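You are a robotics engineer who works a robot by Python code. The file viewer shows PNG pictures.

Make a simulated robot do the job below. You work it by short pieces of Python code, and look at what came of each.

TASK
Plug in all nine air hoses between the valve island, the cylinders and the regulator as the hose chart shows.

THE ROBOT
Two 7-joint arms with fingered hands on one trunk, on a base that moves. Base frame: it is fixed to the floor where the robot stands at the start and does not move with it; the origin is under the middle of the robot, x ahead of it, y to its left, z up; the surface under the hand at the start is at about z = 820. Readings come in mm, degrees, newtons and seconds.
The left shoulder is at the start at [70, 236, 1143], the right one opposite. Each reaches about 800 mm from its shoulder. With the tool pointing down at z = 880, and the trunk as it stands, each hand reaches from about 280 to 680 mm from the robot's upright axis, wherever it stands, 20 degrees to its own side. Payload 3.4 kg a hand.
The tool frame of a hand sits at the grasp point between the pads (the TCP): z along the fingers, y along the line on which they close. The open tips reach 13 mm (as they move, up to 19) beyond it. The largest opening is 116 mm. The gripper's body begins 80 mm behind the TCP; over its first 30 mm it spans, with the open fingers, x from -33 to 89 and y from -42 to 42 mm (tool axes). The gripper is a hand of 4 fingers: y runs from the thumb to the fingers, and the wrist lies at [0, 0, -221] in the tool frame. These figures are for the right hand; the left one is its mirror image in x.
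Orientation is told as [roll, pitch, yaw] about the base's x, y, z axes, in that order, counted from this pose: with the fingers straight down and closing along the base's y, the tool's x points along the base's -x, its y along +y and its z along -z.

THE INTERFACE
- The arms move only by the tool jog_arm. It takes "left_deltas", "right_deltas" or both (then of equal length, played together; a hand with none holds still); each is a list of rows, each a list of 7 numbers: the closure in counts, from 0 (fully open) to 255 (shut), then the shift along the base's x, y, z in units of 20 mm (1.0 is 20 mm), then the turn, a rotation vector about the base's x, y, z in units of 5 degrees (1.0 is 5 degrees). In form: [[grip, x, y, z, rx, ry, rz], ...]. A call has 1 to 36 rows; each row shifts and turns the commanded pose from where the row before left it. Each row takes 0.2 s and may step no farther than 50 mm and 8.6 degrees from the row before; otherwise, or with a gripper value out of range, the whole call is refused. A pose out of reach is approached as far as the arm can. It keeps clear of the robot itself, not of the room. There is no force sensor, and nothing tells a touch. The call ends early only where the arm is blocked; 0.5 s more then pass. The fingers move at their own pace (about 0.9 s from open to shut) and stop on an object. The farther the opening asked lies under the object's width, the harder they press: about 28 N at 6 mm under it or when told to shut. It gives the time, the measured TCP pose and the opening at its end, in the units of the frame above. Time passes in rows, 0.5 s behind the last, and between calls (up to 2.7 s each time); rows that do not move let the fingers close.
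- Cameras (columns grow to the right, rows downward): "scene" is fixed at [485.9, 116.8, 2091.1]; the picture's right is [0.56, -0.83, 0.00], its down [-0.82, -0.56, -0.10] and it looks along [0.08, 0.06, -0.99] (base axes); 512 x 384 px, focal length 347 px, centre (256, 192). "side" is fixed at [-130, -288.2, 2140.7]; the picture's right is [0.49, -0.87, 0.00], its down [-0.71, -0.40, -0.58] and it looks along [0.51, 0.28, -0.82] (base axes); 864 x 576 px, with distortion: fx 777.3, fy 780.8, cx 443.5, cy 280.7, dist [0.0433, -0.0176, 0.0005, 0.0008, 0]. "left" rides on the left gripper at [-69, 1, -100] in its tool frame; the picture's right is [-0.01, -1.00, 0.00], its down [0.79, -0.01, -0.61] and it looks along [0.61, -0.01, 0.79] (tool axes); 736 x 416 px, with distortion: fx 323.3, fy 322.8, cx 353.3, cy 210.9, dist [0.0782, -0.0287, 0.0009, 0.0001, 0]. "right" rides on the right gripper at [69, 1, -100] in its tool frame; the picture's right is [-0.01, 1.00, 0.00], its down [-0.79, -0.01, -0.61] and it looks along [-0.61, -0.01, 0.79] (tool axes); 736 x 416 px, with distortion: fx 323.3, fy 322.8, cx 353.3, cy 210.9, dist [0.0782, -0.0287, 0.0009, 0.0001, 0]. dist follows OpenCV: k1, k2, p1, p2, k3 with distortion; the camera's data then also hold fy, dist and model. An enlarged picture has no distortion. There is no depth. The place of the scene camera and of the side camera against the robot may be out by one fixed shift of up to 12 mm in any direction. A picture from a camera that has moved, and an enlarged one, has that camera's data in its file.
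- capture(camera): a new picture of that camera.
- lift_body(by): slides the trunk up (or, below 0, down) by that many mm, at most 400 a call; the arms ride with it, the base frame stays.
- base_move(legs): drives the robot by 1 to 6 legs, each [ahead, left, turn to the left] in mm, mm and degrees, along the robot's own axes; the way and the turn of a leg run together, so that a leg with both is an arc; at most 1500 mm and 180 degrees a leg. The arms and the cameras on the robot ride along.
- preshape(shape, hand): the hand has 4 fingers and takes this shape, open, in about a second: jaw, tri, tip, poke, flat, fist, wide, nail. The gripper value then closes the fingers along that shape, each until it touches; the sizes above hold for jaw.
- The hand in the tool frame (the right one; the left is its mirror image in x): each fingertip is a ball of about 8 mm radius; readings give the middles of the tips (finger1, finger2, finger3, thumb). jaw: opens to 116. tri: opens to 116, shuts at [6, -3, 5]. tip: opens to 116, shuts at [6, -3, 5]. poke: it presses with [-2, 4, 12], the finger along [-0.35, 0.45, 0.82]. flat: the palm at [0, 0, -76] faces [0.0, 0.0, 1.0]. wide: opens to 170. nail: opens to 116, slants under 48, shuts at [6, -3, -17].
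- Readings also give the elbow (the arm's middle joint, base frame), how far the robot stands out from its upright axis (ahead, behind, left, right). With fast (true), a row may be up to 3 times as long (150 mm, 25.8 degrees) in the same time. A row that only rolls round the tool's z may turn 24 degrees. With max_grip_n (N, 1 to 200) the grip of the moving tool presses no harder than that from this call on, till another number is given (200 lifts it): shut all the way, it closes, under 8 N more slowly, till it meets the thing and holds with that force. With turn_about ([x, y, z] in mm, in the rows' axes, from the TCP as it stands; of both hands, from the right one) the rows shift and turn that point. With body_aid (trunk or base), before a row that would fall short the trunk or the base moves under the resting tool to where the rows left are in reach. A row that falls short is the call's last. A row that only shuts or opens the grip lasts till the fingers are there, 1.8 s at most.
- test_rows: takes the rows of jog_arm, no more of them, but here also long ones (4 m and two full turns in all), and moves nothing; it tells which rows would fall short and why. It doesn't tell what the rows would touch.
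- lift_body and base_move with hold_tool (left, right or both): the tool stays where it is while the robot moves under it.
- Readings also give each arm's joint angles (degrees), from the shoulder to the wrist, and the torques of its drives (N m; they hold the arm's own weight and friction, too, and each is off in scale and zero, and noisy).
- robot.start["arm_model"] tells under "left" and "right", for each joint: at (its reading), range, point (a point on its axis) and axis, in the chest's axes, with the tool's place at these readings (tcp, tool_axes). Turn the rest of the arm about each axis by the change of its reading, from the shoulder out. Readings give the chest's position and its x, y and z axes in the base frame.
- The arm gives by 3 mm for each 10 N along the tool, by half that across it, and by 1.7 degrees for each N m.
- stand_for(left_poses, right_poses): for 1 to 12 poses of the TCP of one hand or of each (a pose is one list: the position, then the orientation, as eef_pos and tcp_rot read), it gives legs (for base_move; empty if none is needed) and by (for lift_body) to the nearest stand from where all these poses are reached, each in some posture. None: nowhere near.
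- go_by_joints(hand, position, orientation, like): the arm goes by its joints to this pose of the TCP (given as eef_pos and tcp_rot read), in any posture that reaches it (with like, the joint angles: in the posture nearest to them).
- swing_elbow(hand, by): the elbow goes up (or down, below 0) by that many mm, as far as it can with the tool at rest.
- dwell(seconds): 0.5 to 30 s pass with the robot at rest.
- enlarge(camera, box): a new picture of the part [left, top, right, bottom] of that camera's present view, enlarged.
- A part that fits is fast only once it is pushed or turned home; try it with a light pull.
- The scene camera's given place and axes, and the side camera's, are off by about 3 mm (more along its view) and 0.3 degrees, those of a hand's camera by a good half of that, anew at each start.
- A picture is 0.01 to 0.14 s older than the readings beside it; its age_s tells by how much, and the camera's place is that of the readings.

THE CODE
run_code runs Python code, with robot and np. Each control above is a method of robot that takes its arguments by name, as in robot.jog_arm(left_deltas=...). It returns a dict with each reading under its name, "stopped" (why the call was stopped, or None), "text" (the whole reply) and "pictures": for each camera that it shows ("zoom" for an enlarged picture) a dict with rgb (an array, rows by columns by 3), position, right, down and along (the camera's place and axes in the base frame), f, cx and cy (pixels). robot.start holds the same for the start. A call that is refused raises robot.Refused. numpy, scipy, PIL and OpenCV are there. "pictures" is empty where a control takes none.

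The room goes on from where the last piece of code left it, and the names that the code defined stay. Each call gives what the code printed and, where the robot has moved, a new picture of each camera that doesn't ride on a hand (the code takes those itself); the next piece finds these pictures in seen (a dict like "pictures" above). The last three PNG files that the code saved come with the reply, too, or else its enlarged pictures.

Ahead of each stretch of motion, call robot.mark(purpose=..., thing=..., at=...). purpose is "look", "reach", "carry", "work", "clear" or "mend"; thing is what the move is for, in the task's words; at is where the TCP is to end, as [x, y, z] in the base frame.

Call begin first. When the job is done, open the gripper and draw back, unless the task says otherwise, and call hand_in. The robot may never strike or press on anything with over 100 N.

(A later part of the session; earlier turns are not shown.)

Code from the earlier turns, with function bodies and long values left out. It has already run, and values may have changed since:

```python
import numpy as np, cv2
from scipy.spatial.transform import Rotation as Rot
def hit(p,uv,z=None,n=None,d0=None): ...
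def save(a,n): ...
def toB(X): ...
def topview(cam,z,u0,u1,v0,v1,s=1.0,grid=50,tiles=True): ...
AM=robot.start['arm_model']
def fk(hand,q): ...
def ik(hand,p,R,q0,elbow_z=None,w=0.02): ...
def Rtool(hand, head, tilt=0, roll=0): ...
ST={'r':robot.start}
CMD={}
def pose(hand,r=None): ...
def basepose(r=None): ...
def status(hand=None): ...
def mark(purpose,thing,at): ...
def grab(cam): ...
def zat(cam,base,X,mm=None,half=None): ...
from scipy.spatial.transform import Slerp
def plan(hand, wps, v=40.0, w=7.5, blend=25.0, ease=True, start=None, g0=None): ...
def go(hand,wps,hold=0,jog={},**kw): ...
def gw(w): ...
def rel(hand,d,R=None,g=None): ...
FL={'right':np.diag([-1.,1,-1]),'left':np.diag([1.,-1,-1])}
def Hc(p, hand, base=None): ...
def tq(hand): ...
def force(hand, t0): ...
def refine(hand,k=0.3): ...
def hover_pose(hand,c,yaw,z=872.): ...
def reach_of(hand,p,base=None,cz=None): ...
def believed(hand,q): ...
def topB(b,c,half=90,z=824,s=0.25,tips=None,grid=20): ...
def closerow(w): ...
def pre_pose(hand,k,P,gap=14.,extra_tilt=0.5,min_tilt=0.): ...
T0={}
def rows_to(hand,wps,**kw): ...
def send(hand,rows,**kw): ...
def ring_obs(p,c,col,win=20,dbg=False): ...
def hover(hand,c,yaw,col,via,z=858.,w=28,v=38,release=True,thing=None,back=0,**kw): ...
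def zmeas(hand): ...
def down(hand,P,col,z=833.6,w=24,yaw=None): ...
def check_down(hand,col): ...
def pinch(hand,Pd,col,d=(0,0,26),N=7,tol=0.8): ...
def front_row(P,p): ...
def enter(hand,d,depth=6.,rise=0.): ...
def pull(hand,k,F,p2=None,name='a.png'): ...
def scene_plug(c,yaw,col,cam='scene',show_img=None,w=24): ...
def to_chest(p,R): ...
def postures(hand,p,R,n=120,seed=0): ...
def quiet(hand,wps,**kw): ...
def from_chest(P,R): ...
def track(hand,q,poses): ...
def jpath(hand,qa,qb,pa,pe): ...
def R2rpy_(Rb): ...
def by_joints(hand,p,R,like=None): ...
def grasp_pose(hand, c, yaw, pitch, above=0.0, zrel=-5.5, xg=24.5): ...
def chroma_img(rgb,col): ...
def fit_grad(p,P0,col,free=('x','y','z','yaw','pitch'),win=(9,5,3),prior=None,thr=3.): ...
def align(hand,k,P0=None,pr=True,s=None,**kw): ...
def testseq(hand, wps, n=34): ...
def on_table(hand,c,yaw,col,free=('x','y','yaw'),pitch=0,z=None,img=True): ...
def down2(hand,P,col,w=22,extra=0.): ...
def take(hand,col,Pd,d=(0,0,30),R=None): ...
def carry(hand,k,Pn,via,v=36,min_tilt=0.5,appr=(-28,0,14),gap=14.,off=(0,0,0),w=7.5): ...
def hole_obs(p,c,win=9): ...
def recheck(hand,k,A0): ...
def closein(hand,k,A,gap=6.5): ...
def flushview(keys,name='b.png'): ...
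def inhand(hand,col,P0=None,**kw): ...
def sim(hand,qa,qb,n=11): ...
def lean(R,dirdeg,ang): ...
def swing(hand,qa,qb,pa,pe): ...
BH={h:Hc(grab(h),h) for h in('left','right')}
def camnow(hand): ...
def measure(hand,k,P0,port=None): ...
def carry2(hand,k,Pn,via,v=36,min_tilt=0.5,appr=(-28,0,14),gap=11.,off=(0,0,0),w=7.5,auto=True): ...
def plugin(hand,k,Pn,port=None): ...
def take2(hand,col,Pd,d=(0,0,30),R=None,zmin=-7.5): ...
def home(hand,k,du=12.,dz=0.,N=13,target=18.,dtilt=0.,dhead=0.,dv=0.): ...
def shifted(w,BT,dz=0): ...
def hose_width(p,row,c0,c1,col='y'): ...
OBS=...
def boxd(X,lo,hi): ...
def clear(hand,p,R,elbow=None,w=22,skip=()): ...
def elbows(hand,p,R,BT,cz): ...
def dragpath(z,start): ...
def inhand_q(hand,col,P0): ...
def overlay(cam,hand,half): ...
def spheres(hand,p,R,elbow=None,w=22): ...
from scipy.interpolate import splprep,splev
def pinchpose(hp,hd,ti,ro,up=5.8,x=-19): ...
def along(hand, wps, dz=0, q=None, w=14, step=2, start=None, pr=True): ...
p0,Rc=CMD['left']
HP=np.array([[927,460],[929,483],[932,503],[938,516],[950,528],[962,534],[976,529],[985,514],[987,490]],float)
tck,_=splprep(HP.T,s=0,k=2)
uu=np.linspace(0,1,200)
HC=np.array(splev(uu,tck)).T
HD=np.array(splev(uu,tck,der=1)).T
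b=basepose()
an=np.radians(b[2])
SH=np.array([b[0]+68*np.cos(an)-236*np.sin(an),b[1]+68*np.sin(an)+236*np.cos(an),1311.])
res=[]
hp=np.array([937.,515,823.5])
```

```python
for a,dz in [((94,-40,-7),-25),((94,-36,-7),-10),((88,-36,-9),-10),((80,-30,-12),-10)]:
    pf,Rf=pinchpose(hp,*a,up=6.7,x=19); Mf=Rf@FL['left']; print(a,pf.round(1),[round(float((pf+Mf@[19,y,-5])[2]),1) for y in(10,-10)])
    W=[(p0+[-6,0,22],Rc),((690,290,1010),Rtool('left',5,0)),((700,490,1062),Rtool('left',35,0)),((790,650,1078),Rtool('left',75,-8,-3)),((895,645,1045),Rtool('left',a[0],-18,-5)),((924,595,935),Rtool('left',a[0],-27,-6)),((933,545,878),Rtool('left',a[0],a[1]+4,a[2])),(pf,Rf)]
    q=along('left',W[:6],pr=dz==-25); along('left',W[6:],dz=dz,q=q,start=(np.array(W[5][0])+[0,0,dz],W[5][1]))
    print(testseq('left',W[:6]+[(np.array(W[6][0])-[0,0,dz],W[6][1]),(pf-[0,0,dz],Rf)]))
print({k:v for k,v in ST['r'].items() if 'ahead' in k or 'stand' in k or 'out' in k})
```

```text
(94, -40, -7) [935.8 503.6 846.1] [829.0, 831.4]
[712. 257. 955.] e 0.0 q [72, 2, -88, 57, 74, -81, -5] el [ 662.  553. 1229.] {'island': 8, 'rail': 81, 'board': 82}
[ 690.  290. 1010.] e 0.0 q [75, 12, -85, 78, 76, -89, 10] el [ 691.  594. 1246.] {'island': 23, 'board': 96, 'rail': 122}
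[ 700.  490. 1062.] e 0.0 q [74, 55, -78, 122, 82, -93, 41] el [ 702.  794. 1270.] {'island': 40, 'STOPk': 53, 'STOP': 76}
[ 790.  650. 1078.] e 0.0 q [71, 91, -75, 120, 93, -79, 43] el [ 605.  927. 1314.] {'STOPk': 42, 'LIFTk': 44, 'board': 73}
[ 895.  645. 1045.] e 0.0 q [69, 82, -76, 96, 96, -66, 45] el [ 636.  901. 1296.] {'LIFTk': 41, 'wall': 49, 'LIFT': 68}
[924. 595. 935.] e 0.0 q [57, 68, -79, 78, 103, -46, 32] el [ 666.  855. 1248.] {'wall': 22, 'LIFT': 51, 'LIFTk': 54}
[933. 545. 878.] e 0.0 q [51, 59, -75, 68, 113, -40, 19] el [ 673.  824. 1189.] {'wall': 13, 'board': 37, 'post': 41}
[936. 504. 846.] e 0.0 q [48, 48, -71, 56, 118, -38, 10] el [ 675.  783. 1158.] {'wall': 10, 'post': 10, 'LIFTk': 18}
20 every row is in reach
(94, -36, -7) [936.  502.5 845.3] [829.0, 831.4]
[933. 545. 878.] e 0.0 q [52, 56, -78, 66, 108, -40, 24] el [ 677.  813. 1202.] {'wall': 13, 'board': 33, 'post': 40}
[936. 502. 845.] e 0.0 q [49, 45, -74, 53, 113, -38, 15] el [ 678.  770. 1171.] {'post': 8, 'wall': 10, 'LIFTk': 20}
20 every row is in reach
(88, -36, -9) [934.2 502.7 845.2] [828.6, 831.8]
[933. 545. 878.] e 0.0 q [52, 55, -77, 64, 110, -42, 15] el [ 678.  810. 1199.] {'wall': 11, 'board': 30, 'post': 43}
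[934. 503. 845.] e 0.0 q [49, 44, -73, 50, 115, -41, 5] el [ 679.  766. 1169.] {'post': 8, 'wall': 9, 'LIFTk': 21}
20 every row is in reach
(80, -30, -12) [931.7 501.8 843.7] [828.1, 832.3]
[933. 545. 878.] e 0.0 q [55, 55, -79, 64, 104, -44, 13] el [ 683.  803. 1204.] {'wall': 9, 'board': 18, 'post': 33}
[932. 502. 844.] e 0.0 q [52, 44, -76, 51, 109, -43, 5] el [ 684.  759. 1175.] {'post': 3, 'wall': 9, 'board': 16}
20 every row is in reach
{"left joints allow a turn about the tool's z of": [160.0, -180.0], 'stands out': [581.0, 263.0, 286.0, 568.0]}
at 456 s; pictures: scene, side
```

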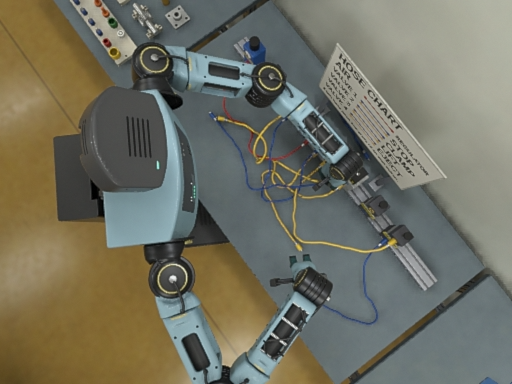

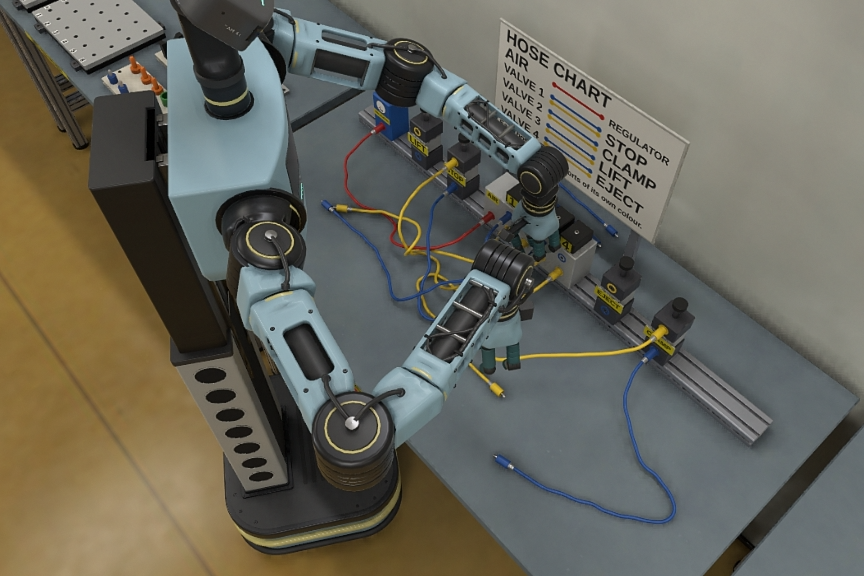

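```python
pf,Rf=pinchpose(hp,94,-38,-7,up=6.7,x=19)
W=[(p0+[-6,0,22],Rc,gw(25)),((690,290,1010),Rtool('left',5,0),gw(25)),((700,490,1062),Rtool('left',35,0),gw(20)),((790,655,1080),Rtool('left',75,-8,-3),gw(14)),((897,650,1050),Rtool('left',94,-18,-5),gw(14)),((920,595,935),Rtool('left',94,-27,-6),gw(14))]
print(testseq('left',W+[(pf,Rf)])); t=quiet('left',W,v=38,blend=15); print(t)
if 'every row' in t:
    mark('clear','blue hose plug',W[1][0])
    rows,end,g,_=plan('left',W,g0=gw(25),v=38,blend=15); rows=[closerow(25)]+rows
    mark('reach','blue hose',pf); send('left',rows); CMD['left']=end
    status('left'); print(refine('left',0.6)); print(clear('left',*pose('left'),toB(ST['r']['left_elbow']),w=14))
    b=believed('left',grab('left')); save(b['rgb'],'a.png'); save(topB(b,[935,520],half=90,z=823.5,s=0.25),'b.png')
    flushview(['b1','b3','y3','STOPy'],'c.png')
```

```text
20 every row is in reach
21 every row is in reach
t 462.0 stopped None base [265.1 534.8 -30.4] chest z 1312.5
left [919.4 594.  934.5] head,tilt,roll [ 94.  -26.8  -6.2] w 14.4 err [-0.6 -1.  -0.5] q [60, 70, -83, 81, 102, -45, 34] elbow [ 665.  862. 1249.]
[-1.1 -1.7 -0.2]
{'wall': 26, 'board': 51, 'LIFT': 53}
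at 462 s; pictures: scene, side, a.png, b.png, c.png
```

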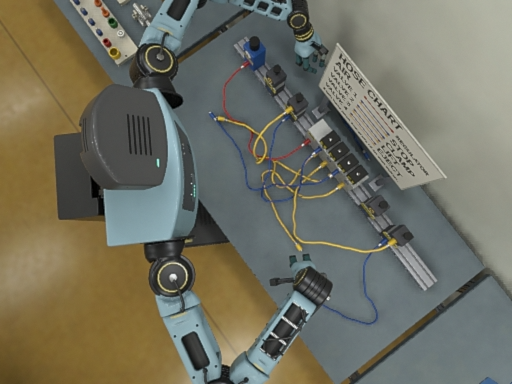

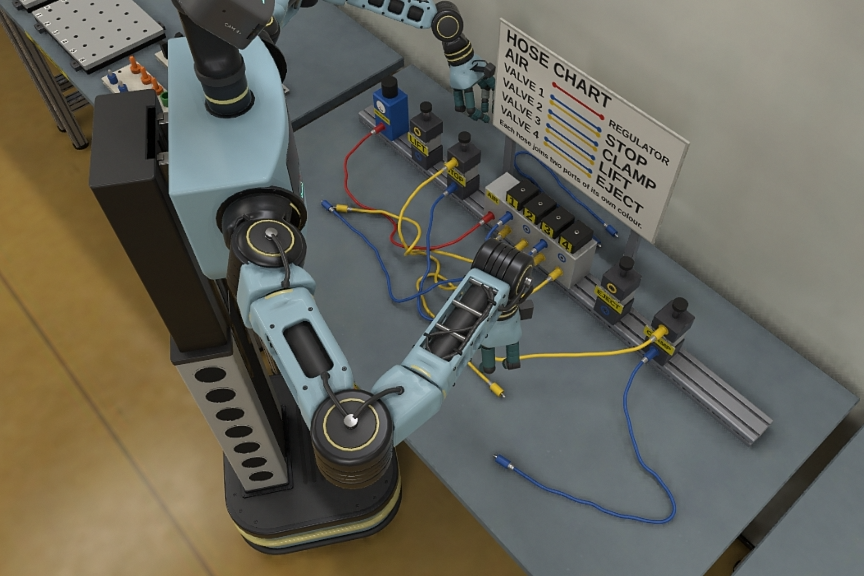

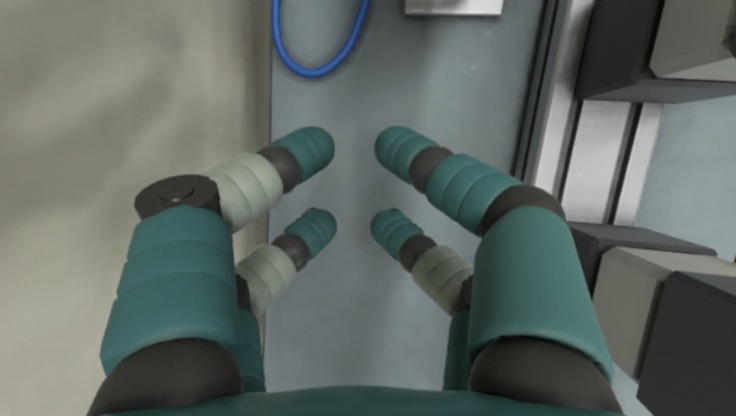

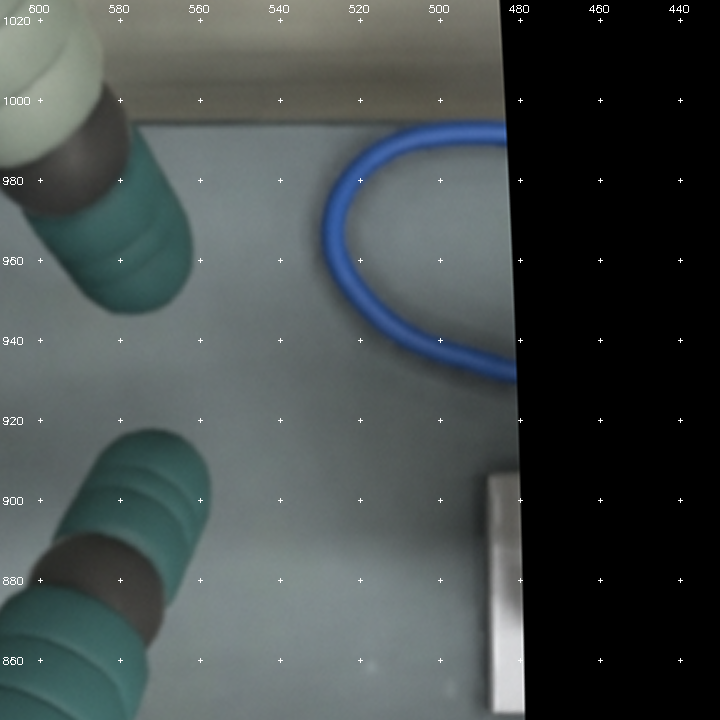

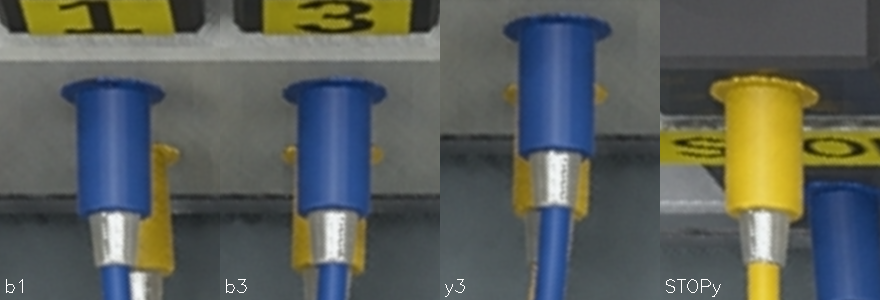

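```python
hp=np.array([940.,508,823.5]); pf,Rf=pinchpose(hp,94,-38,-7,up=6.7,x=19); Mf=Rf@FL['left']
g=pf+[-3,22,27]
W=[((930,552,897),Rtool('left',94,-34,-7)),(g,Rf)]
along('left',W+[(pf,Rf)]); print(quiet('left',W+[(pf,Rf)],v=22,blend=10))
go('left',W,v=22,blend=10); status('left'); print(refine('left',0.4)); print(clear('left',*pose('left'),toB(ST['r']['left_elbow']),w=14))
b=believed('left',grab('left')); save(b['rgb'],'a.png')
tp=[pf+Mf@[19,y,-5] for y in(15,-15)]
save(topB(b,[935,500],half=80,z=823.5,s=0.25,tips=tp),'b.png')
im,pz=overlay('side','left',130); save(im,'c.png')
```

```text
[930. 552. 897.] e 0.0 q [53, 59, -79, 68, 112, -39, 21] el [ 674.  826. 1218.] {'wall': 16, 'board': 36, 'post': 47}
[936. 518. 873.] e 0.0 q [50, 51, -75, 58, 117, -38, 12] el [ 677.  792. 1192.] {'wall': 10, 'post': 19, 'board': 31}
[939. 496. 846.] e 0.0 q [49, 42, -74, 47, 119, -38, 8] el [ 678.  757. 1174.] {'post': 4, 'wall': 7, 'LIFTk': 18}
8 every row is in reach
t 463.9 stopped None base [265.1 534.8 -30.4] chest z 1312.5
left [935.9 516.  872.2] head,tilt,roll [ 94.  -37.8  -7. ] w 14.4 err [-0.  -2.  -0.5] q [50, 51, -75, 60, 116, -38, 14] elbow [ 679.  795. 1193.]
[-0.8 -2.2  0.1]
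{'wall': 10, 'post': 17, 'board': 31}
at 464 s; pictures: scene, side, a.png, b.png, c.png
```

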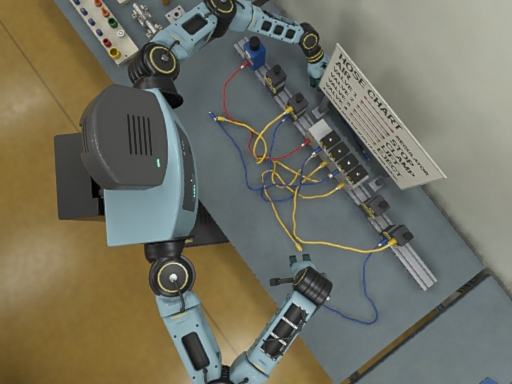

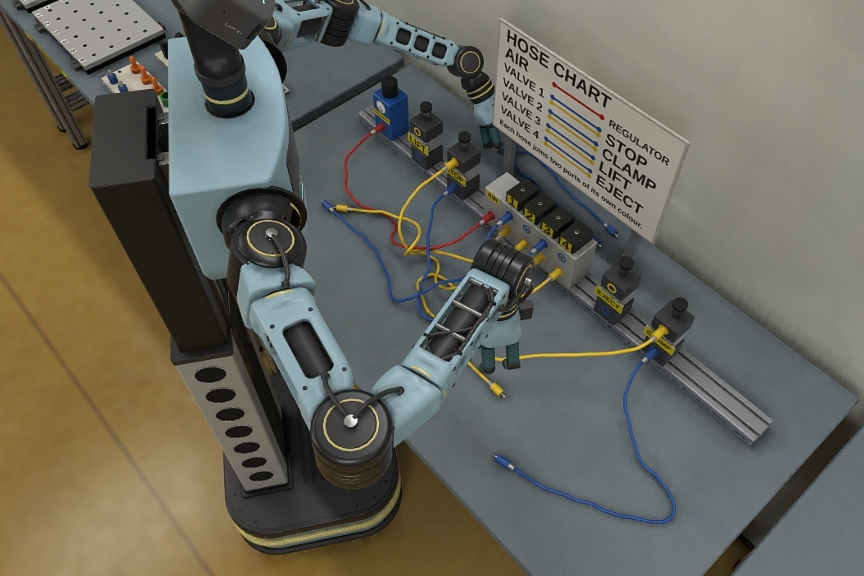

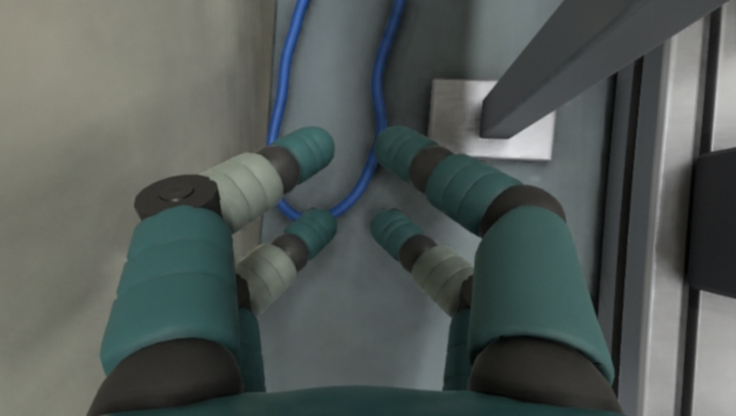

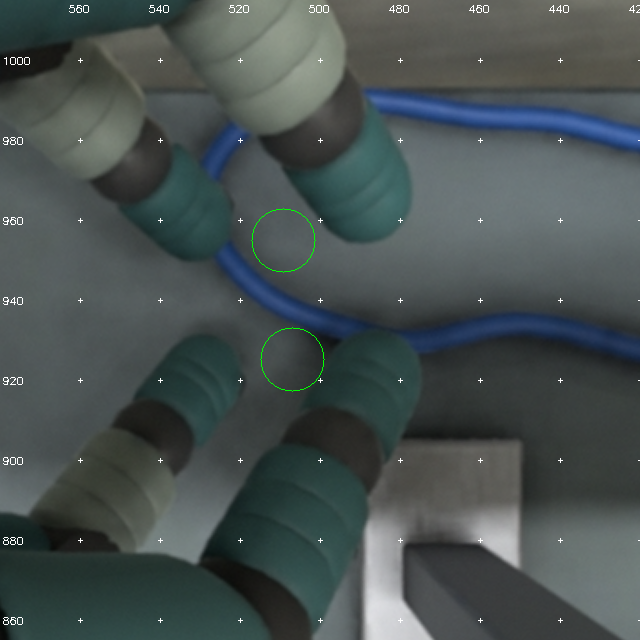

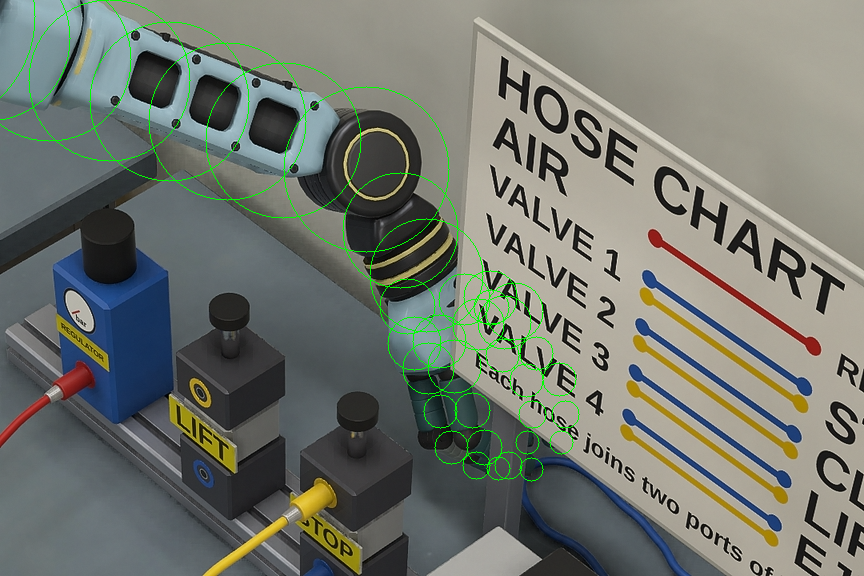

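```python
OBS['post']=([859,459,820],[880,480,1250])
hp=np.array([939.3,509,823.5]); pf,Rf=pinchpose(hp,94,-38,-7,up=6.7,x=19); print(pf,clear('left',pf,Rf,w=14))
T0['left']=tq('left')
go('left',[(pf+[0,3,10],Rf),(pf,Rf)],v=10,ease=False,blend=4); status('left'); F=force('left',T0['left']); print(F)
b=believed('left',grab('left')); save(b['rgb'],'a.png')
p=Hc(zat('left',BH['left'],np.array([19.,0,-7]),mm=42),'left'); save(p['rgb'],'b.png')
```

```text
[938.22857191 497.00213782 845.72106134] {'wall': 8, 'post': 12, 'board': 37}
t 465.2 stopped None base [265.1 534.8 -30.4] chest z 1312.5
left [940.8 498.3 846.8] head,tilt,roll [ 94.  -37.8  -7. ] w 14.5 err [2.6 1.3 1.1] q [49, 44, -74, 50, 117, -38, 9] elbow [ 678.  763. 1177.]
[ 0.7 -1.7 -1.2]
at 465 s; pictures: scene, side, a.png, b.png
```

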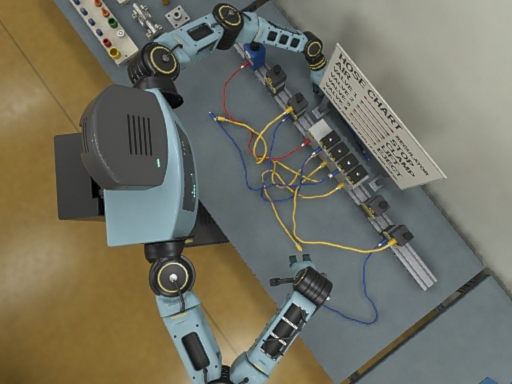

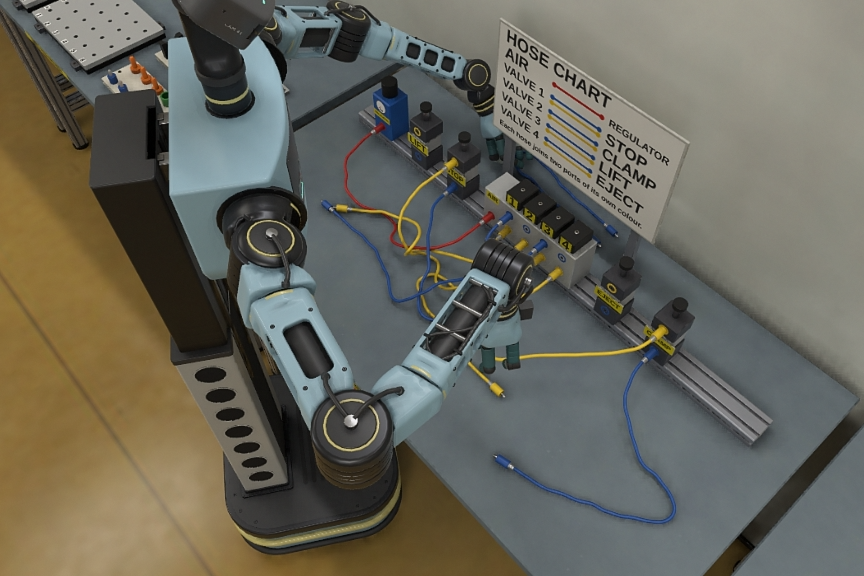

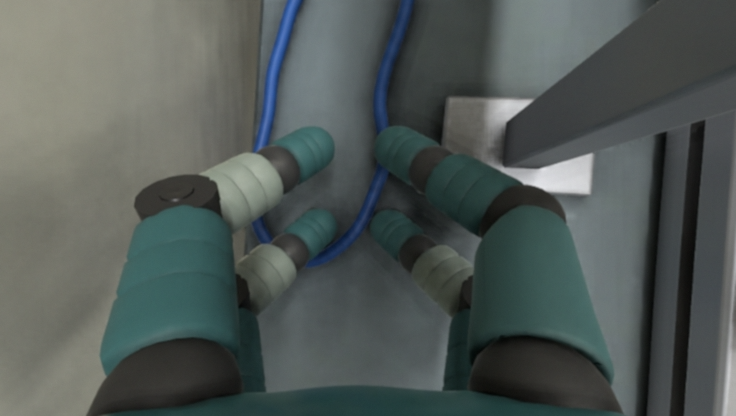

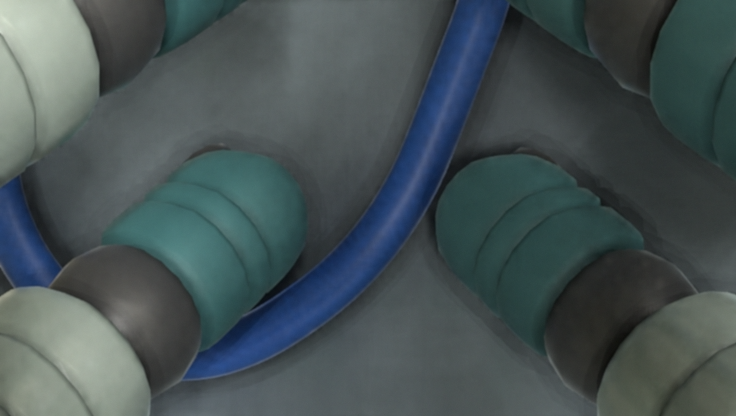

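```python
def tippose(u,v,hd,ti,ro=0,z=829.6):
    R=Rtool('left',hd,ti,ro); M=R@FL['left']; return np.array([u,v,z+9.5*abs(M[2,1])])-M@np.array([19,0,-5.]),R
rows=rows_to('left',[rel('left',[0,0,-1.0])],v=5,ease=False)+[[255.,0,0,0,0,0,0]]
send('left',rows,max_grip_n=4); print(ST['r']['left_fingertips'],force('left',T0['left']))
p=Hc(zat('left',BH['left'],np.array([19.,0,-7]),mm=42),'left'); im0=p['rgb']
W=[tippose(930,530,94,-36,-4,z=829.0),tippose(912,590,94,-27,0,z=829.4)]
along('left',W,w=3)
mark('carry','blue hose',W[-1][0])
go('left',W,v=15,w=4,blend=8); status('left'); print(ST['r']['left_fingertips'],force('left',T0['left']))
save(np.vstack([im0,grab('left')['rgb']]),'a.png')
```

```text
[[-19.2, 7.9, 7.6], [18.8, 5.4, 7.4], [19.1, -9.0, 7.3], [-18.7, -4.7, 7.5]] [ 2.7 -2.7 -4.5]
[930. 518. 845.] e 0.0 q [49, 45, -74, 49, 117, -41, 11] el [ 676.  770. 1178.] {'wall': 14, 'post': 19, 'LIFTk': 21}
[913. 575. 842.] e 0.0 q [51, 52, -80, 57, 111, -46, 20] el [ 676.  800. 1197.] {'wall': 24, 'LIFTk': 36, 'board': 38}
t 469.0 stopped None base [265.1 534.8 -30.4] chest z 1312.0
left [915.3 570.3 844.1] head,tilt,roll [ 93.7 -27.   -0.3] w 0.0 err [ 2.3 -5.1  1.6] q [53, 53, -83, 58, 113, -45, 21] elbow [ 682.  802. 1204.]
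[[-18.9, 6.6, 6.7], [18.8, 5.4, 7.4], [19.3, -7.7, 6.2], [-19.5, -4.2, 6.2]] [-3.4  6.3 -3.6]
at 470 s; pictures: scene, side, a.png
```

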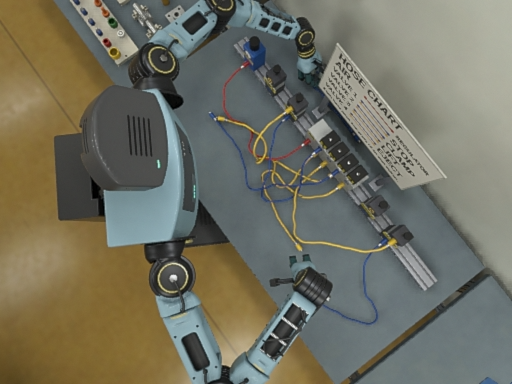

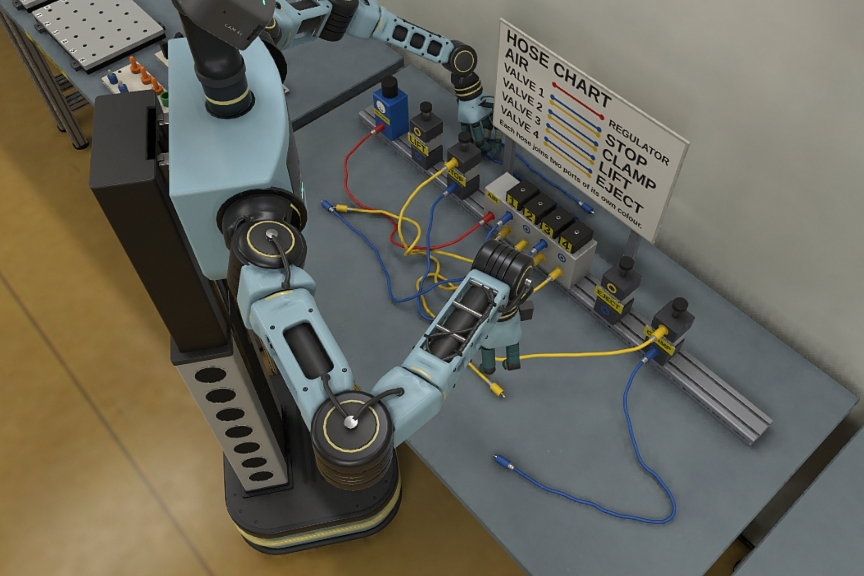

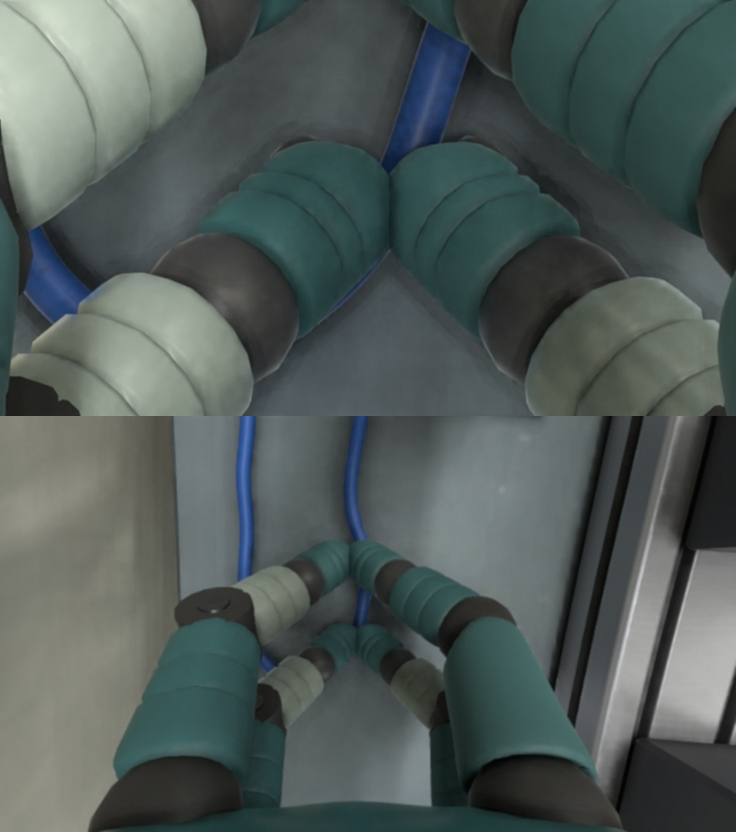

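```python
zt=831.2
W=[tippose(912,610,94,-25,0,z=zt),tippose(912,790,94,-13,0,z=zt),tippose(900,866,100,-10,0,z=zt),tippose(876,902,112,-10,0,z=zt),tippose(822,915,128,-10,0,z=zt),tippose(770,910,138,-10,0,z=zt)]
along('left',W,w=3); t=quiet('left',W,v=22,w=6,blend=14); print(t)
if 'every row' in t:
    mark('carry','blue hose',W[-1][0])
    go('left',W,v=22,w=6,blend=14); status('left'); print(ST['r']['left_fingertips'])
    save(grab('left')['rgb'],'a.png'); save(topview('scene',826,640,1010,480,1000,s=0.55,tiles=5),'b.png')
```

```text
[913. 595. 844.] e 0.0 q [53, 55, -84, 58, 112, -46, 20] el [ 678.  807. 1207.] {'wall': 31, 'rail': 47, 'regk': 49}
[913. 773. 840.] e 0.0 q [50, 66, -85, 53, 113, -52, 8] el [ 659.  854. 1227.] {'wall': 28, 'regk': 47, 'rail': 48}
[903. 848. 839.] e 0.0 q [46, 71, -85, 49, 118, -52, 6] el [ 647.  872. 1233.] {'wall': 33, 'rail': 37, 'reg': 48}
[883. 885. 839.] e 0.0 q [41, 77, -86, 55, 123, -46, 14] el [ 631.  895. 1247.] {'rail': 26, 'wall': 49, 'reg': 56}
[833. 901. 839.] e 0.0 q [37, 88, -90, 73, 122, -34, 33] el [ 605.  925. 1283.] {'rail': -1, 'reg': 58, 'regk': 76}
[783. 898. 839.] e 0.0 q [33, 96, -92, 87, 115, -24, 52] el [ 586.  938. 1311.] {'rail': -9, 'reg': 49, 'regk': 60}
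21 every row is in reach
t 476.5 stopped None base [265.1 534.7 -30.4] chest z 1313.0
left [787.5 899.3 840.2] head,tilt,roll [137.7  -9.8  -0.1] w 0.0 err [4.3 1.2 0.8] q [31, 96, -90, 88, 114, -24, 53] elbow [ 588.  940. 1313.]
[[-18.9, 6.6, 6.7], [18.8, 5.4, 7.4], [19.3, -7.7, 6.2], [-19.5, -4.2, 6.2]]
at 480 s; pictures: scene, side, a.png, b.png
```

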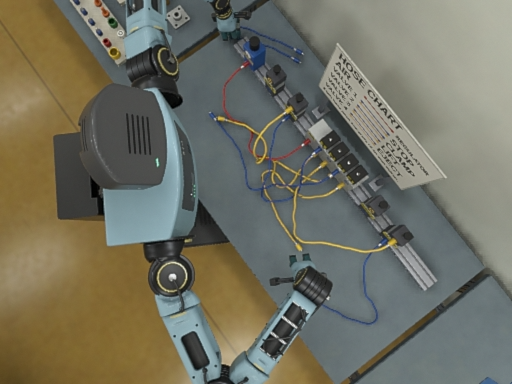

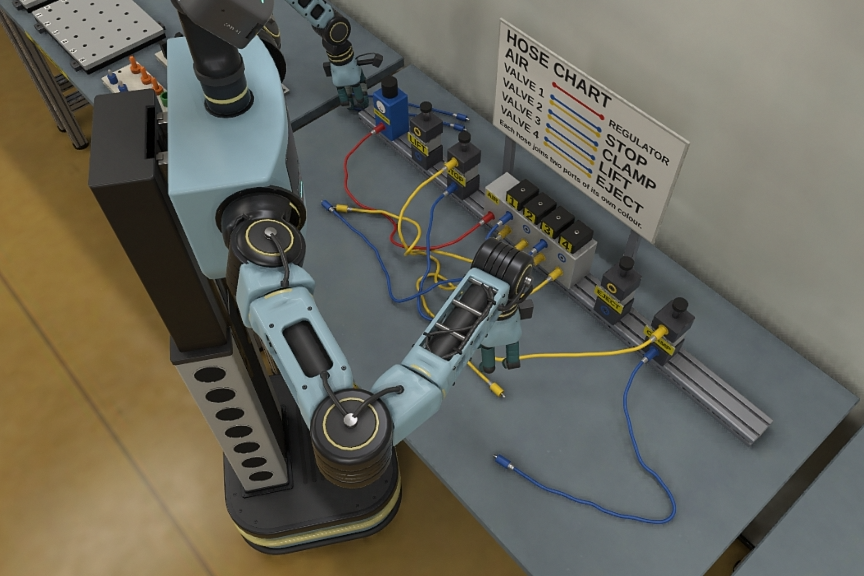

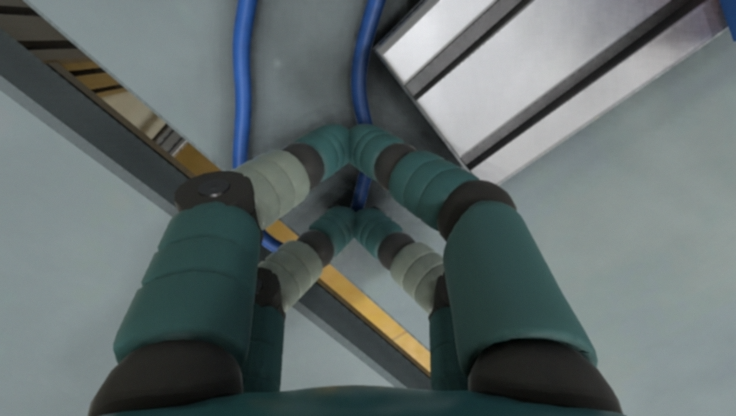

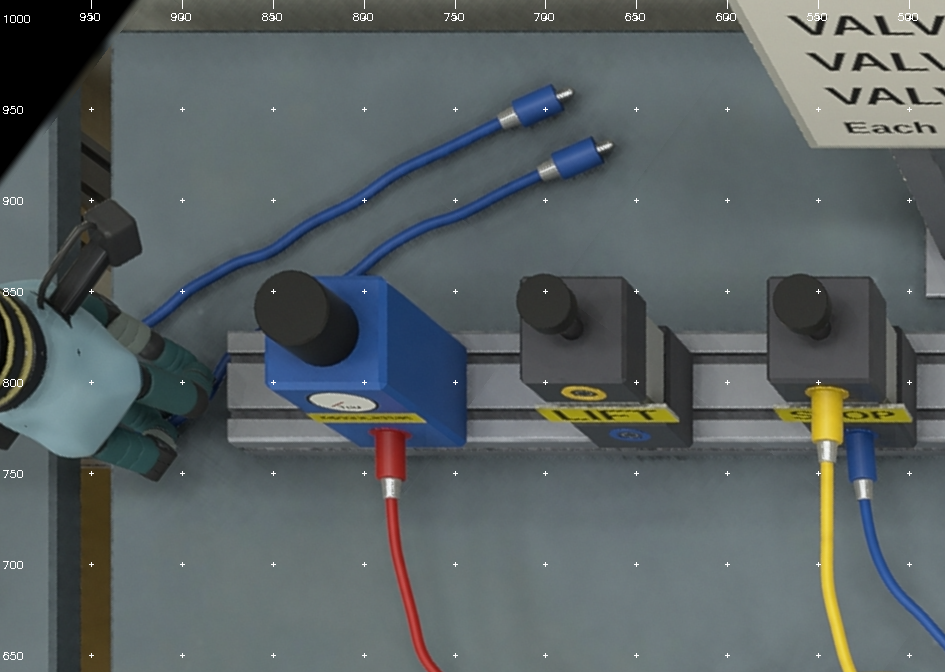

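```python
q=camnow('left'); b=grab('left'); 
for k in ('position','right','down','along'): b[k]=q[k]
print('rail corners (z850)',[hit(b,uv,z=850).round(1) for uv in [(374,47),(468,170)]])
p,R=pose('left'); M=R@FL['left']; X,r=spheres('left',p,R,None,w=0)
d=boxd(X,*OBS['rail'])-r
for i in np.argsort(d)[:4]: print(i,X[i].round(1),r[i],d[i].round(1))
sc=grab('scene'); pz=zat('scene',sc,np.array([790,880,850.]),half=43); save(pz['rgb'],'a.png')
sd=grab('side'); save(zat('side',sd,np.array([790,880,850.]),half=72)['rgb'],'b.png')
pz=zat('left',b,np.array([780,868,850.]),mm=45); save(pz['rgb'],'c.png')
```

```text
rail corners (z850) [array([822.7, 860.3, 850. ]), array([773.2, 860.4, 850. ])]
9 [785.6 871.3 851.3] 10.0 -6.7
8 [796.6 880.2 838.5] 8.5 3.7
10 [774.  864.2 872.9] 12.0 9.9
2 [746.3 889.4 866.5] 12.0 15.2
at 484 s; pictures: a.png, b.png, c.png
```

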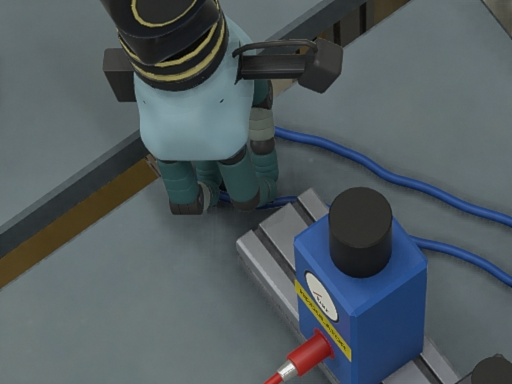

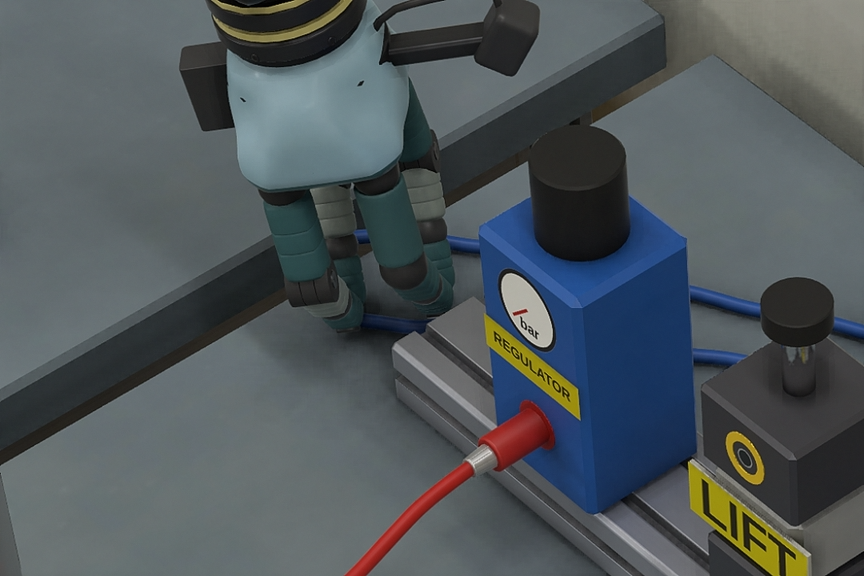

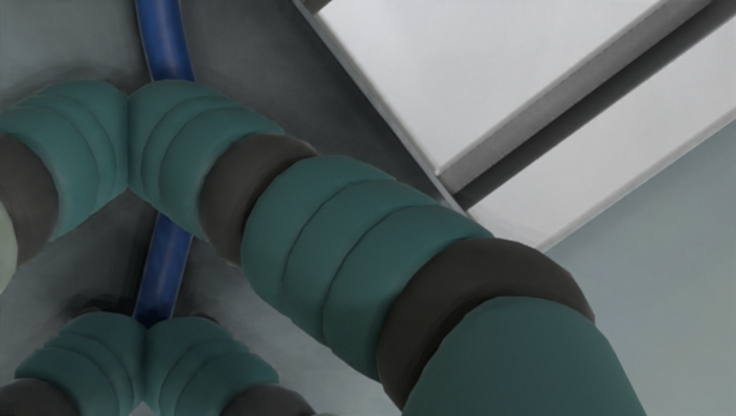

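```python
OBS['rail']=([753,-262,820],[821,861,851])
def feas(hand,wps,S,dz=0,q=None):
    q=np.array(ST['r'][hand+'_joint angles']) if q is None else q
    pr_,Rr=CMD[hand]; out=[]
    for p1,R1 in shifted(wps,S,dz):
        sl=Slerp([0,1],Rot.from_matrix([Rr,R1])); n=max(2,int(np.linalg.norm(p1-pr_)/40),int(np.degrees(Rot.from_matrix(R1@Rr.T).magnitude())/15)); em=0
        for t in np.linspace(0,1,n+1)[1:]:
            pc,Rc=to_chest(pr_+(p1-pr_)*t,sl([t])[0].as_matrix()); q,e=ik(hand,pc,Rc,q); em=max(em,e)
        out.append((round(em),q.round().astype(int).tolist())); pr_,Rr=p1,R1
    return out
Pg=dict(x=24,y=0,z=-5,yaw=0,pitch=2)
def portp(hand,k): 
    p,R=pre_pose(hand,k,Pg); return (p+[26,0,0],R)
for S in [(185,330,0),(185,380,0),(190,430,0)]:
    seq=[hover_pose('right',[425,S[1]+150],88,834),portp('right','EJECTb'),hover_pose('right',[502,120],-92,834),portp('right','EJECTy'),hover_pose('right',[455,S[1]+150],88,834),portp('right','b4'),hover_pose('right',[412,10],100,834),portp('right','b2')]
    print(S); 
    for s_,o in zip(seq,feas('right',seq,S)): print('  ',s_[0].round(),reach_of('right',s_[0],base=S),o)
    print(testseq('right',shifted(seq[:4],S))); print(testseq('right',shifted(seq[4:],S)))
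```

```text
(185, 330, 0)
   [424. 456. 834.] 476 (0, [52, -11, -108, 80, 55, -78, -76])
   [722.  89. 884.] 513 (0, [62, 37, -84, 69, 73, -72, -57])
   [503. 144. 834.] 363 (0, [36, 55, -81, 115, 46, -70, 67])
   [722.  89. 958.] 487 (0, [66, 42, -78, 79, 73, -82, -54])
   [454. 456. 834.] 488 (0, [52, -10, -105, 76, 55, -78, -82])
   [722. 208. 932.] 508 (0, [63, 24, -78, 71, 67, -83, -44])
   [416. -14. 834.] 324 (0, [44, 86, -103, 125, 43, -49, -131])
   [722. 304. 932.] 538 (0, [64, 7, -77, 58, 63, -84, -41])
35 every row is in reach
36 every row is in reach
(185, 380, 0)
   [424. 506. 834.] 476 (0, [52, -11, -108, 80, 55, -78, -76])
   [722.  89. 884.] 516 (0, [63, 42, -84, 67, 76, -71, -63])
   [503. 144. 834.] 359 (0, [38, 63, -84, 116, 50, -64, 62])
   [722.  89. 958.] 490 (0, [67, 47, -79, 77, 76, -80, -60])
   [454. 506. 834.] 488 (0, [53, -10, -106, 76, 55, -77, -82])
   [722. 208. 932.] 499 (0, [64, 31, -79, 74, 69, -81, -48])
   [416. -14. 834.] 344 (0, [43, 91, -101, 120, 50, -43, -142])
   [722. 304. 932.] 520 (0, [64, 16, -78, 66, 65, -84, -42])
36 every row is in reach
36 every row is in reach
(190, 430, 0)
   [424. 556. 834.] 474 (0, [52, -11, -109, 81, 54, -78, -76])
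   [722.  89. 884.] 519 (0, [63, 47, -85, 66, 79, -69, -69])
   [503. 144. 834.] 359 (0, [41, 71, -88, 115, 54, -57, 56])
   [722.  89. 958.] 494 (0, [68, 52, -81, 76, 79, -78, -67])
   [454. 556. 834.] 486 (0, [53, -10, -106, 77, 55, -77, -81])
   [722. 208. 932.] 491 (0, [64, 39, -80, 77, 72, -80, -52])
   [416. -14. 834.] 367 (0, [42, 95, -100, 114, 59, -37, -155])
   [722. 304. 932.] 503 (0, [64, 25, -79, 73, 68, -83, -43])
36 every row is in reach
36 every row is in reach
at 491 s; pictures: scene, side
```

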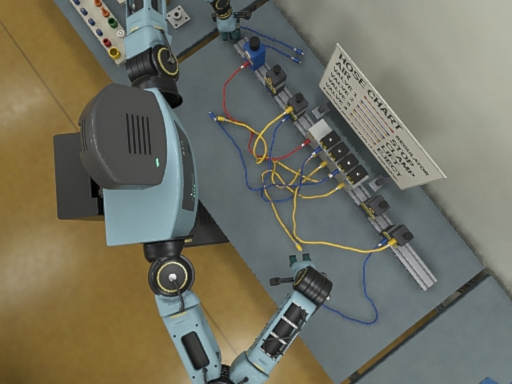

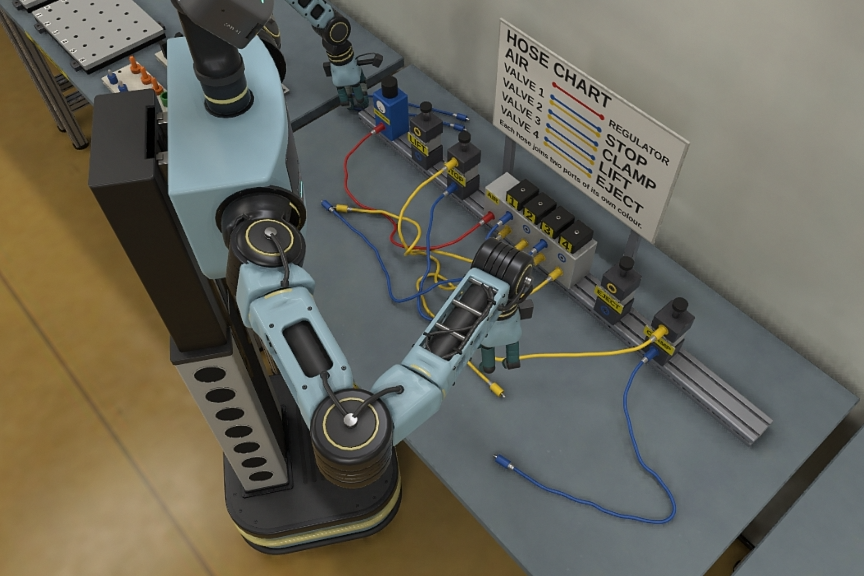

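```python
S=(188,420,0)
W1=[tippose(735,912,158,-9,0,z=zt),tippose(650,904,165,-8,0,z=zt),tippose(540,888,170,-8,0,z=zt)]
q=along('left',W1,w=0); print(quiet('left',W1,v=22,w=6,blend=14))
W2=[W1[-1],tippose(455,850,175,-8,0,z=zt),tippose(410,760,175,-8,0,z=zt),tippose(400,600,172,-8,0,z=zt),tippose(400,450,165,-8,0,z=zt),tippose(400,290,155,-8,0,z=zt)]
keep=CMD['left']; CMD['left']=W1[-1]
for s_,o in zip(W2,feas('left',W2,S,q=q)): print('  ',s_[0].round(),reach_of('left',s_[0],base=S),o)
CMD['left']=keep
print(testseq('left',W1+shifted(W2,S)))
```

```text
[752. 905. 839.] e 0.0 q [26, 99, -89, 96, 97, -17, 91] el [ 581.  944. 1328.] {'rail': 3, 'reg': 57, 'regk': 69}
[668. 899. 839.] e 0.0 q [37, 106, -109, 110, 53, -14, 138] el [ 553.  956. 1347.] {'rail': 16, 'reg': 63, 'regk': 80}
[558. 885. 839.] e 0.0 q [66, 121, -145, 123, 17, -21, 159] el [ 463.  977. 1343.] {'reg': 86, 'rail': 90, 'regk': 99}
14 every row is in reach
   [558. 885. 839.] 456 (0, [67, 81, -113, 94, 80, -37, 98])
   [473. 848. 839.] 385 (0, [63, 92, -117, 113, 57, -34, 123])
   [428. 758. 839.] 323 (0, [59, 88, -121, 128, 30, -42, 153])
   [418. 597. 839.] 306 (0, [40, 59, -103, 131, 21, -69, 172])
   [418. 445. 839.] 367 (0, [35, 26, -98, 117, 24, -85, 172])
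   [416. 282. 839.] 479 (0, [35, -7, -97, 86, 28, -86, 163])
29 every row is in reach
at 495 s; pictures: scene, side
```

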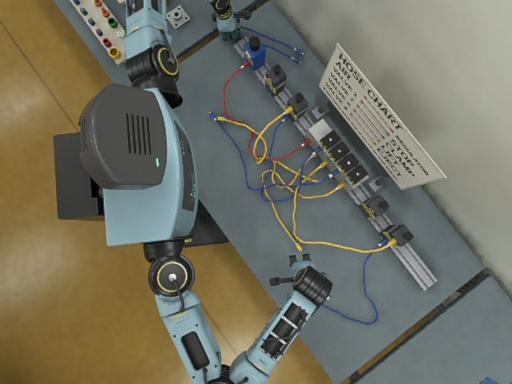

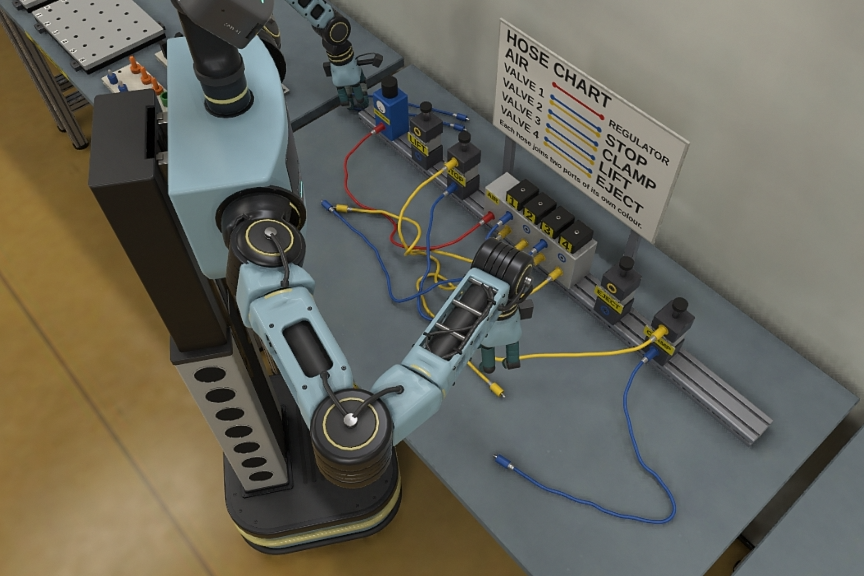

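```python
W1=[tippose(738,914,152,-6,0,z=zt),tippose(660,906,158,-5,0,z=zt)]
q=along('left',W1,w=0); t=quiet('left',W1,v=16,w=5,blend=14); print(t)
print(reach_of('left',W1[-1][0]+[-18,7,0],base=S))
if 'every row' in t:
    mark('carry','blue hose',W1[-1][0]); go('left',W1,v=16,w=5,blend=14); status('left'); print(ST['r']['left_fingertips'])
    save(grab('left')['rgb'],'a.png'); save(topview('scene',826,560,1010,600,1000,s=0.55,tiles=5),'b.png')
```

```text
[754. 905. 838.] e 0.0 q [28, 98, -89, 93, 100, -23, 81] el [ 583.  943. 1322.] {'rail': 3, 'reg': 55, 'regk': 65}
[677. 899. 838.] e 0.0 q [26, 104, -97, 108, 71, -15, 116] el [ 569.  949. 1346.] {'rail': 13, 'reg': 61, 'regk': 72}
9 every row is in reach
538
t 499.9 stopped None base [265.1 534.8 -30.4] chest z 1307.8
left [680.5 898.7 839.5] head,tilt,roll [157.8  -4.9   0. ] w 0.0 err [ 3.3 -0.4  1.7] q [25, 105, -95, 108, 74, -15, 113] elbow [ 567.  947. 1347.]
[[-18.9, 6.6, 6.7], [18.8, 5.4, 7.4], [19.3, -7.7, 6.2], [-19.5, -4.2, 6.2]]
at 503 s; pictures: scene, side, a.png, b.png
```

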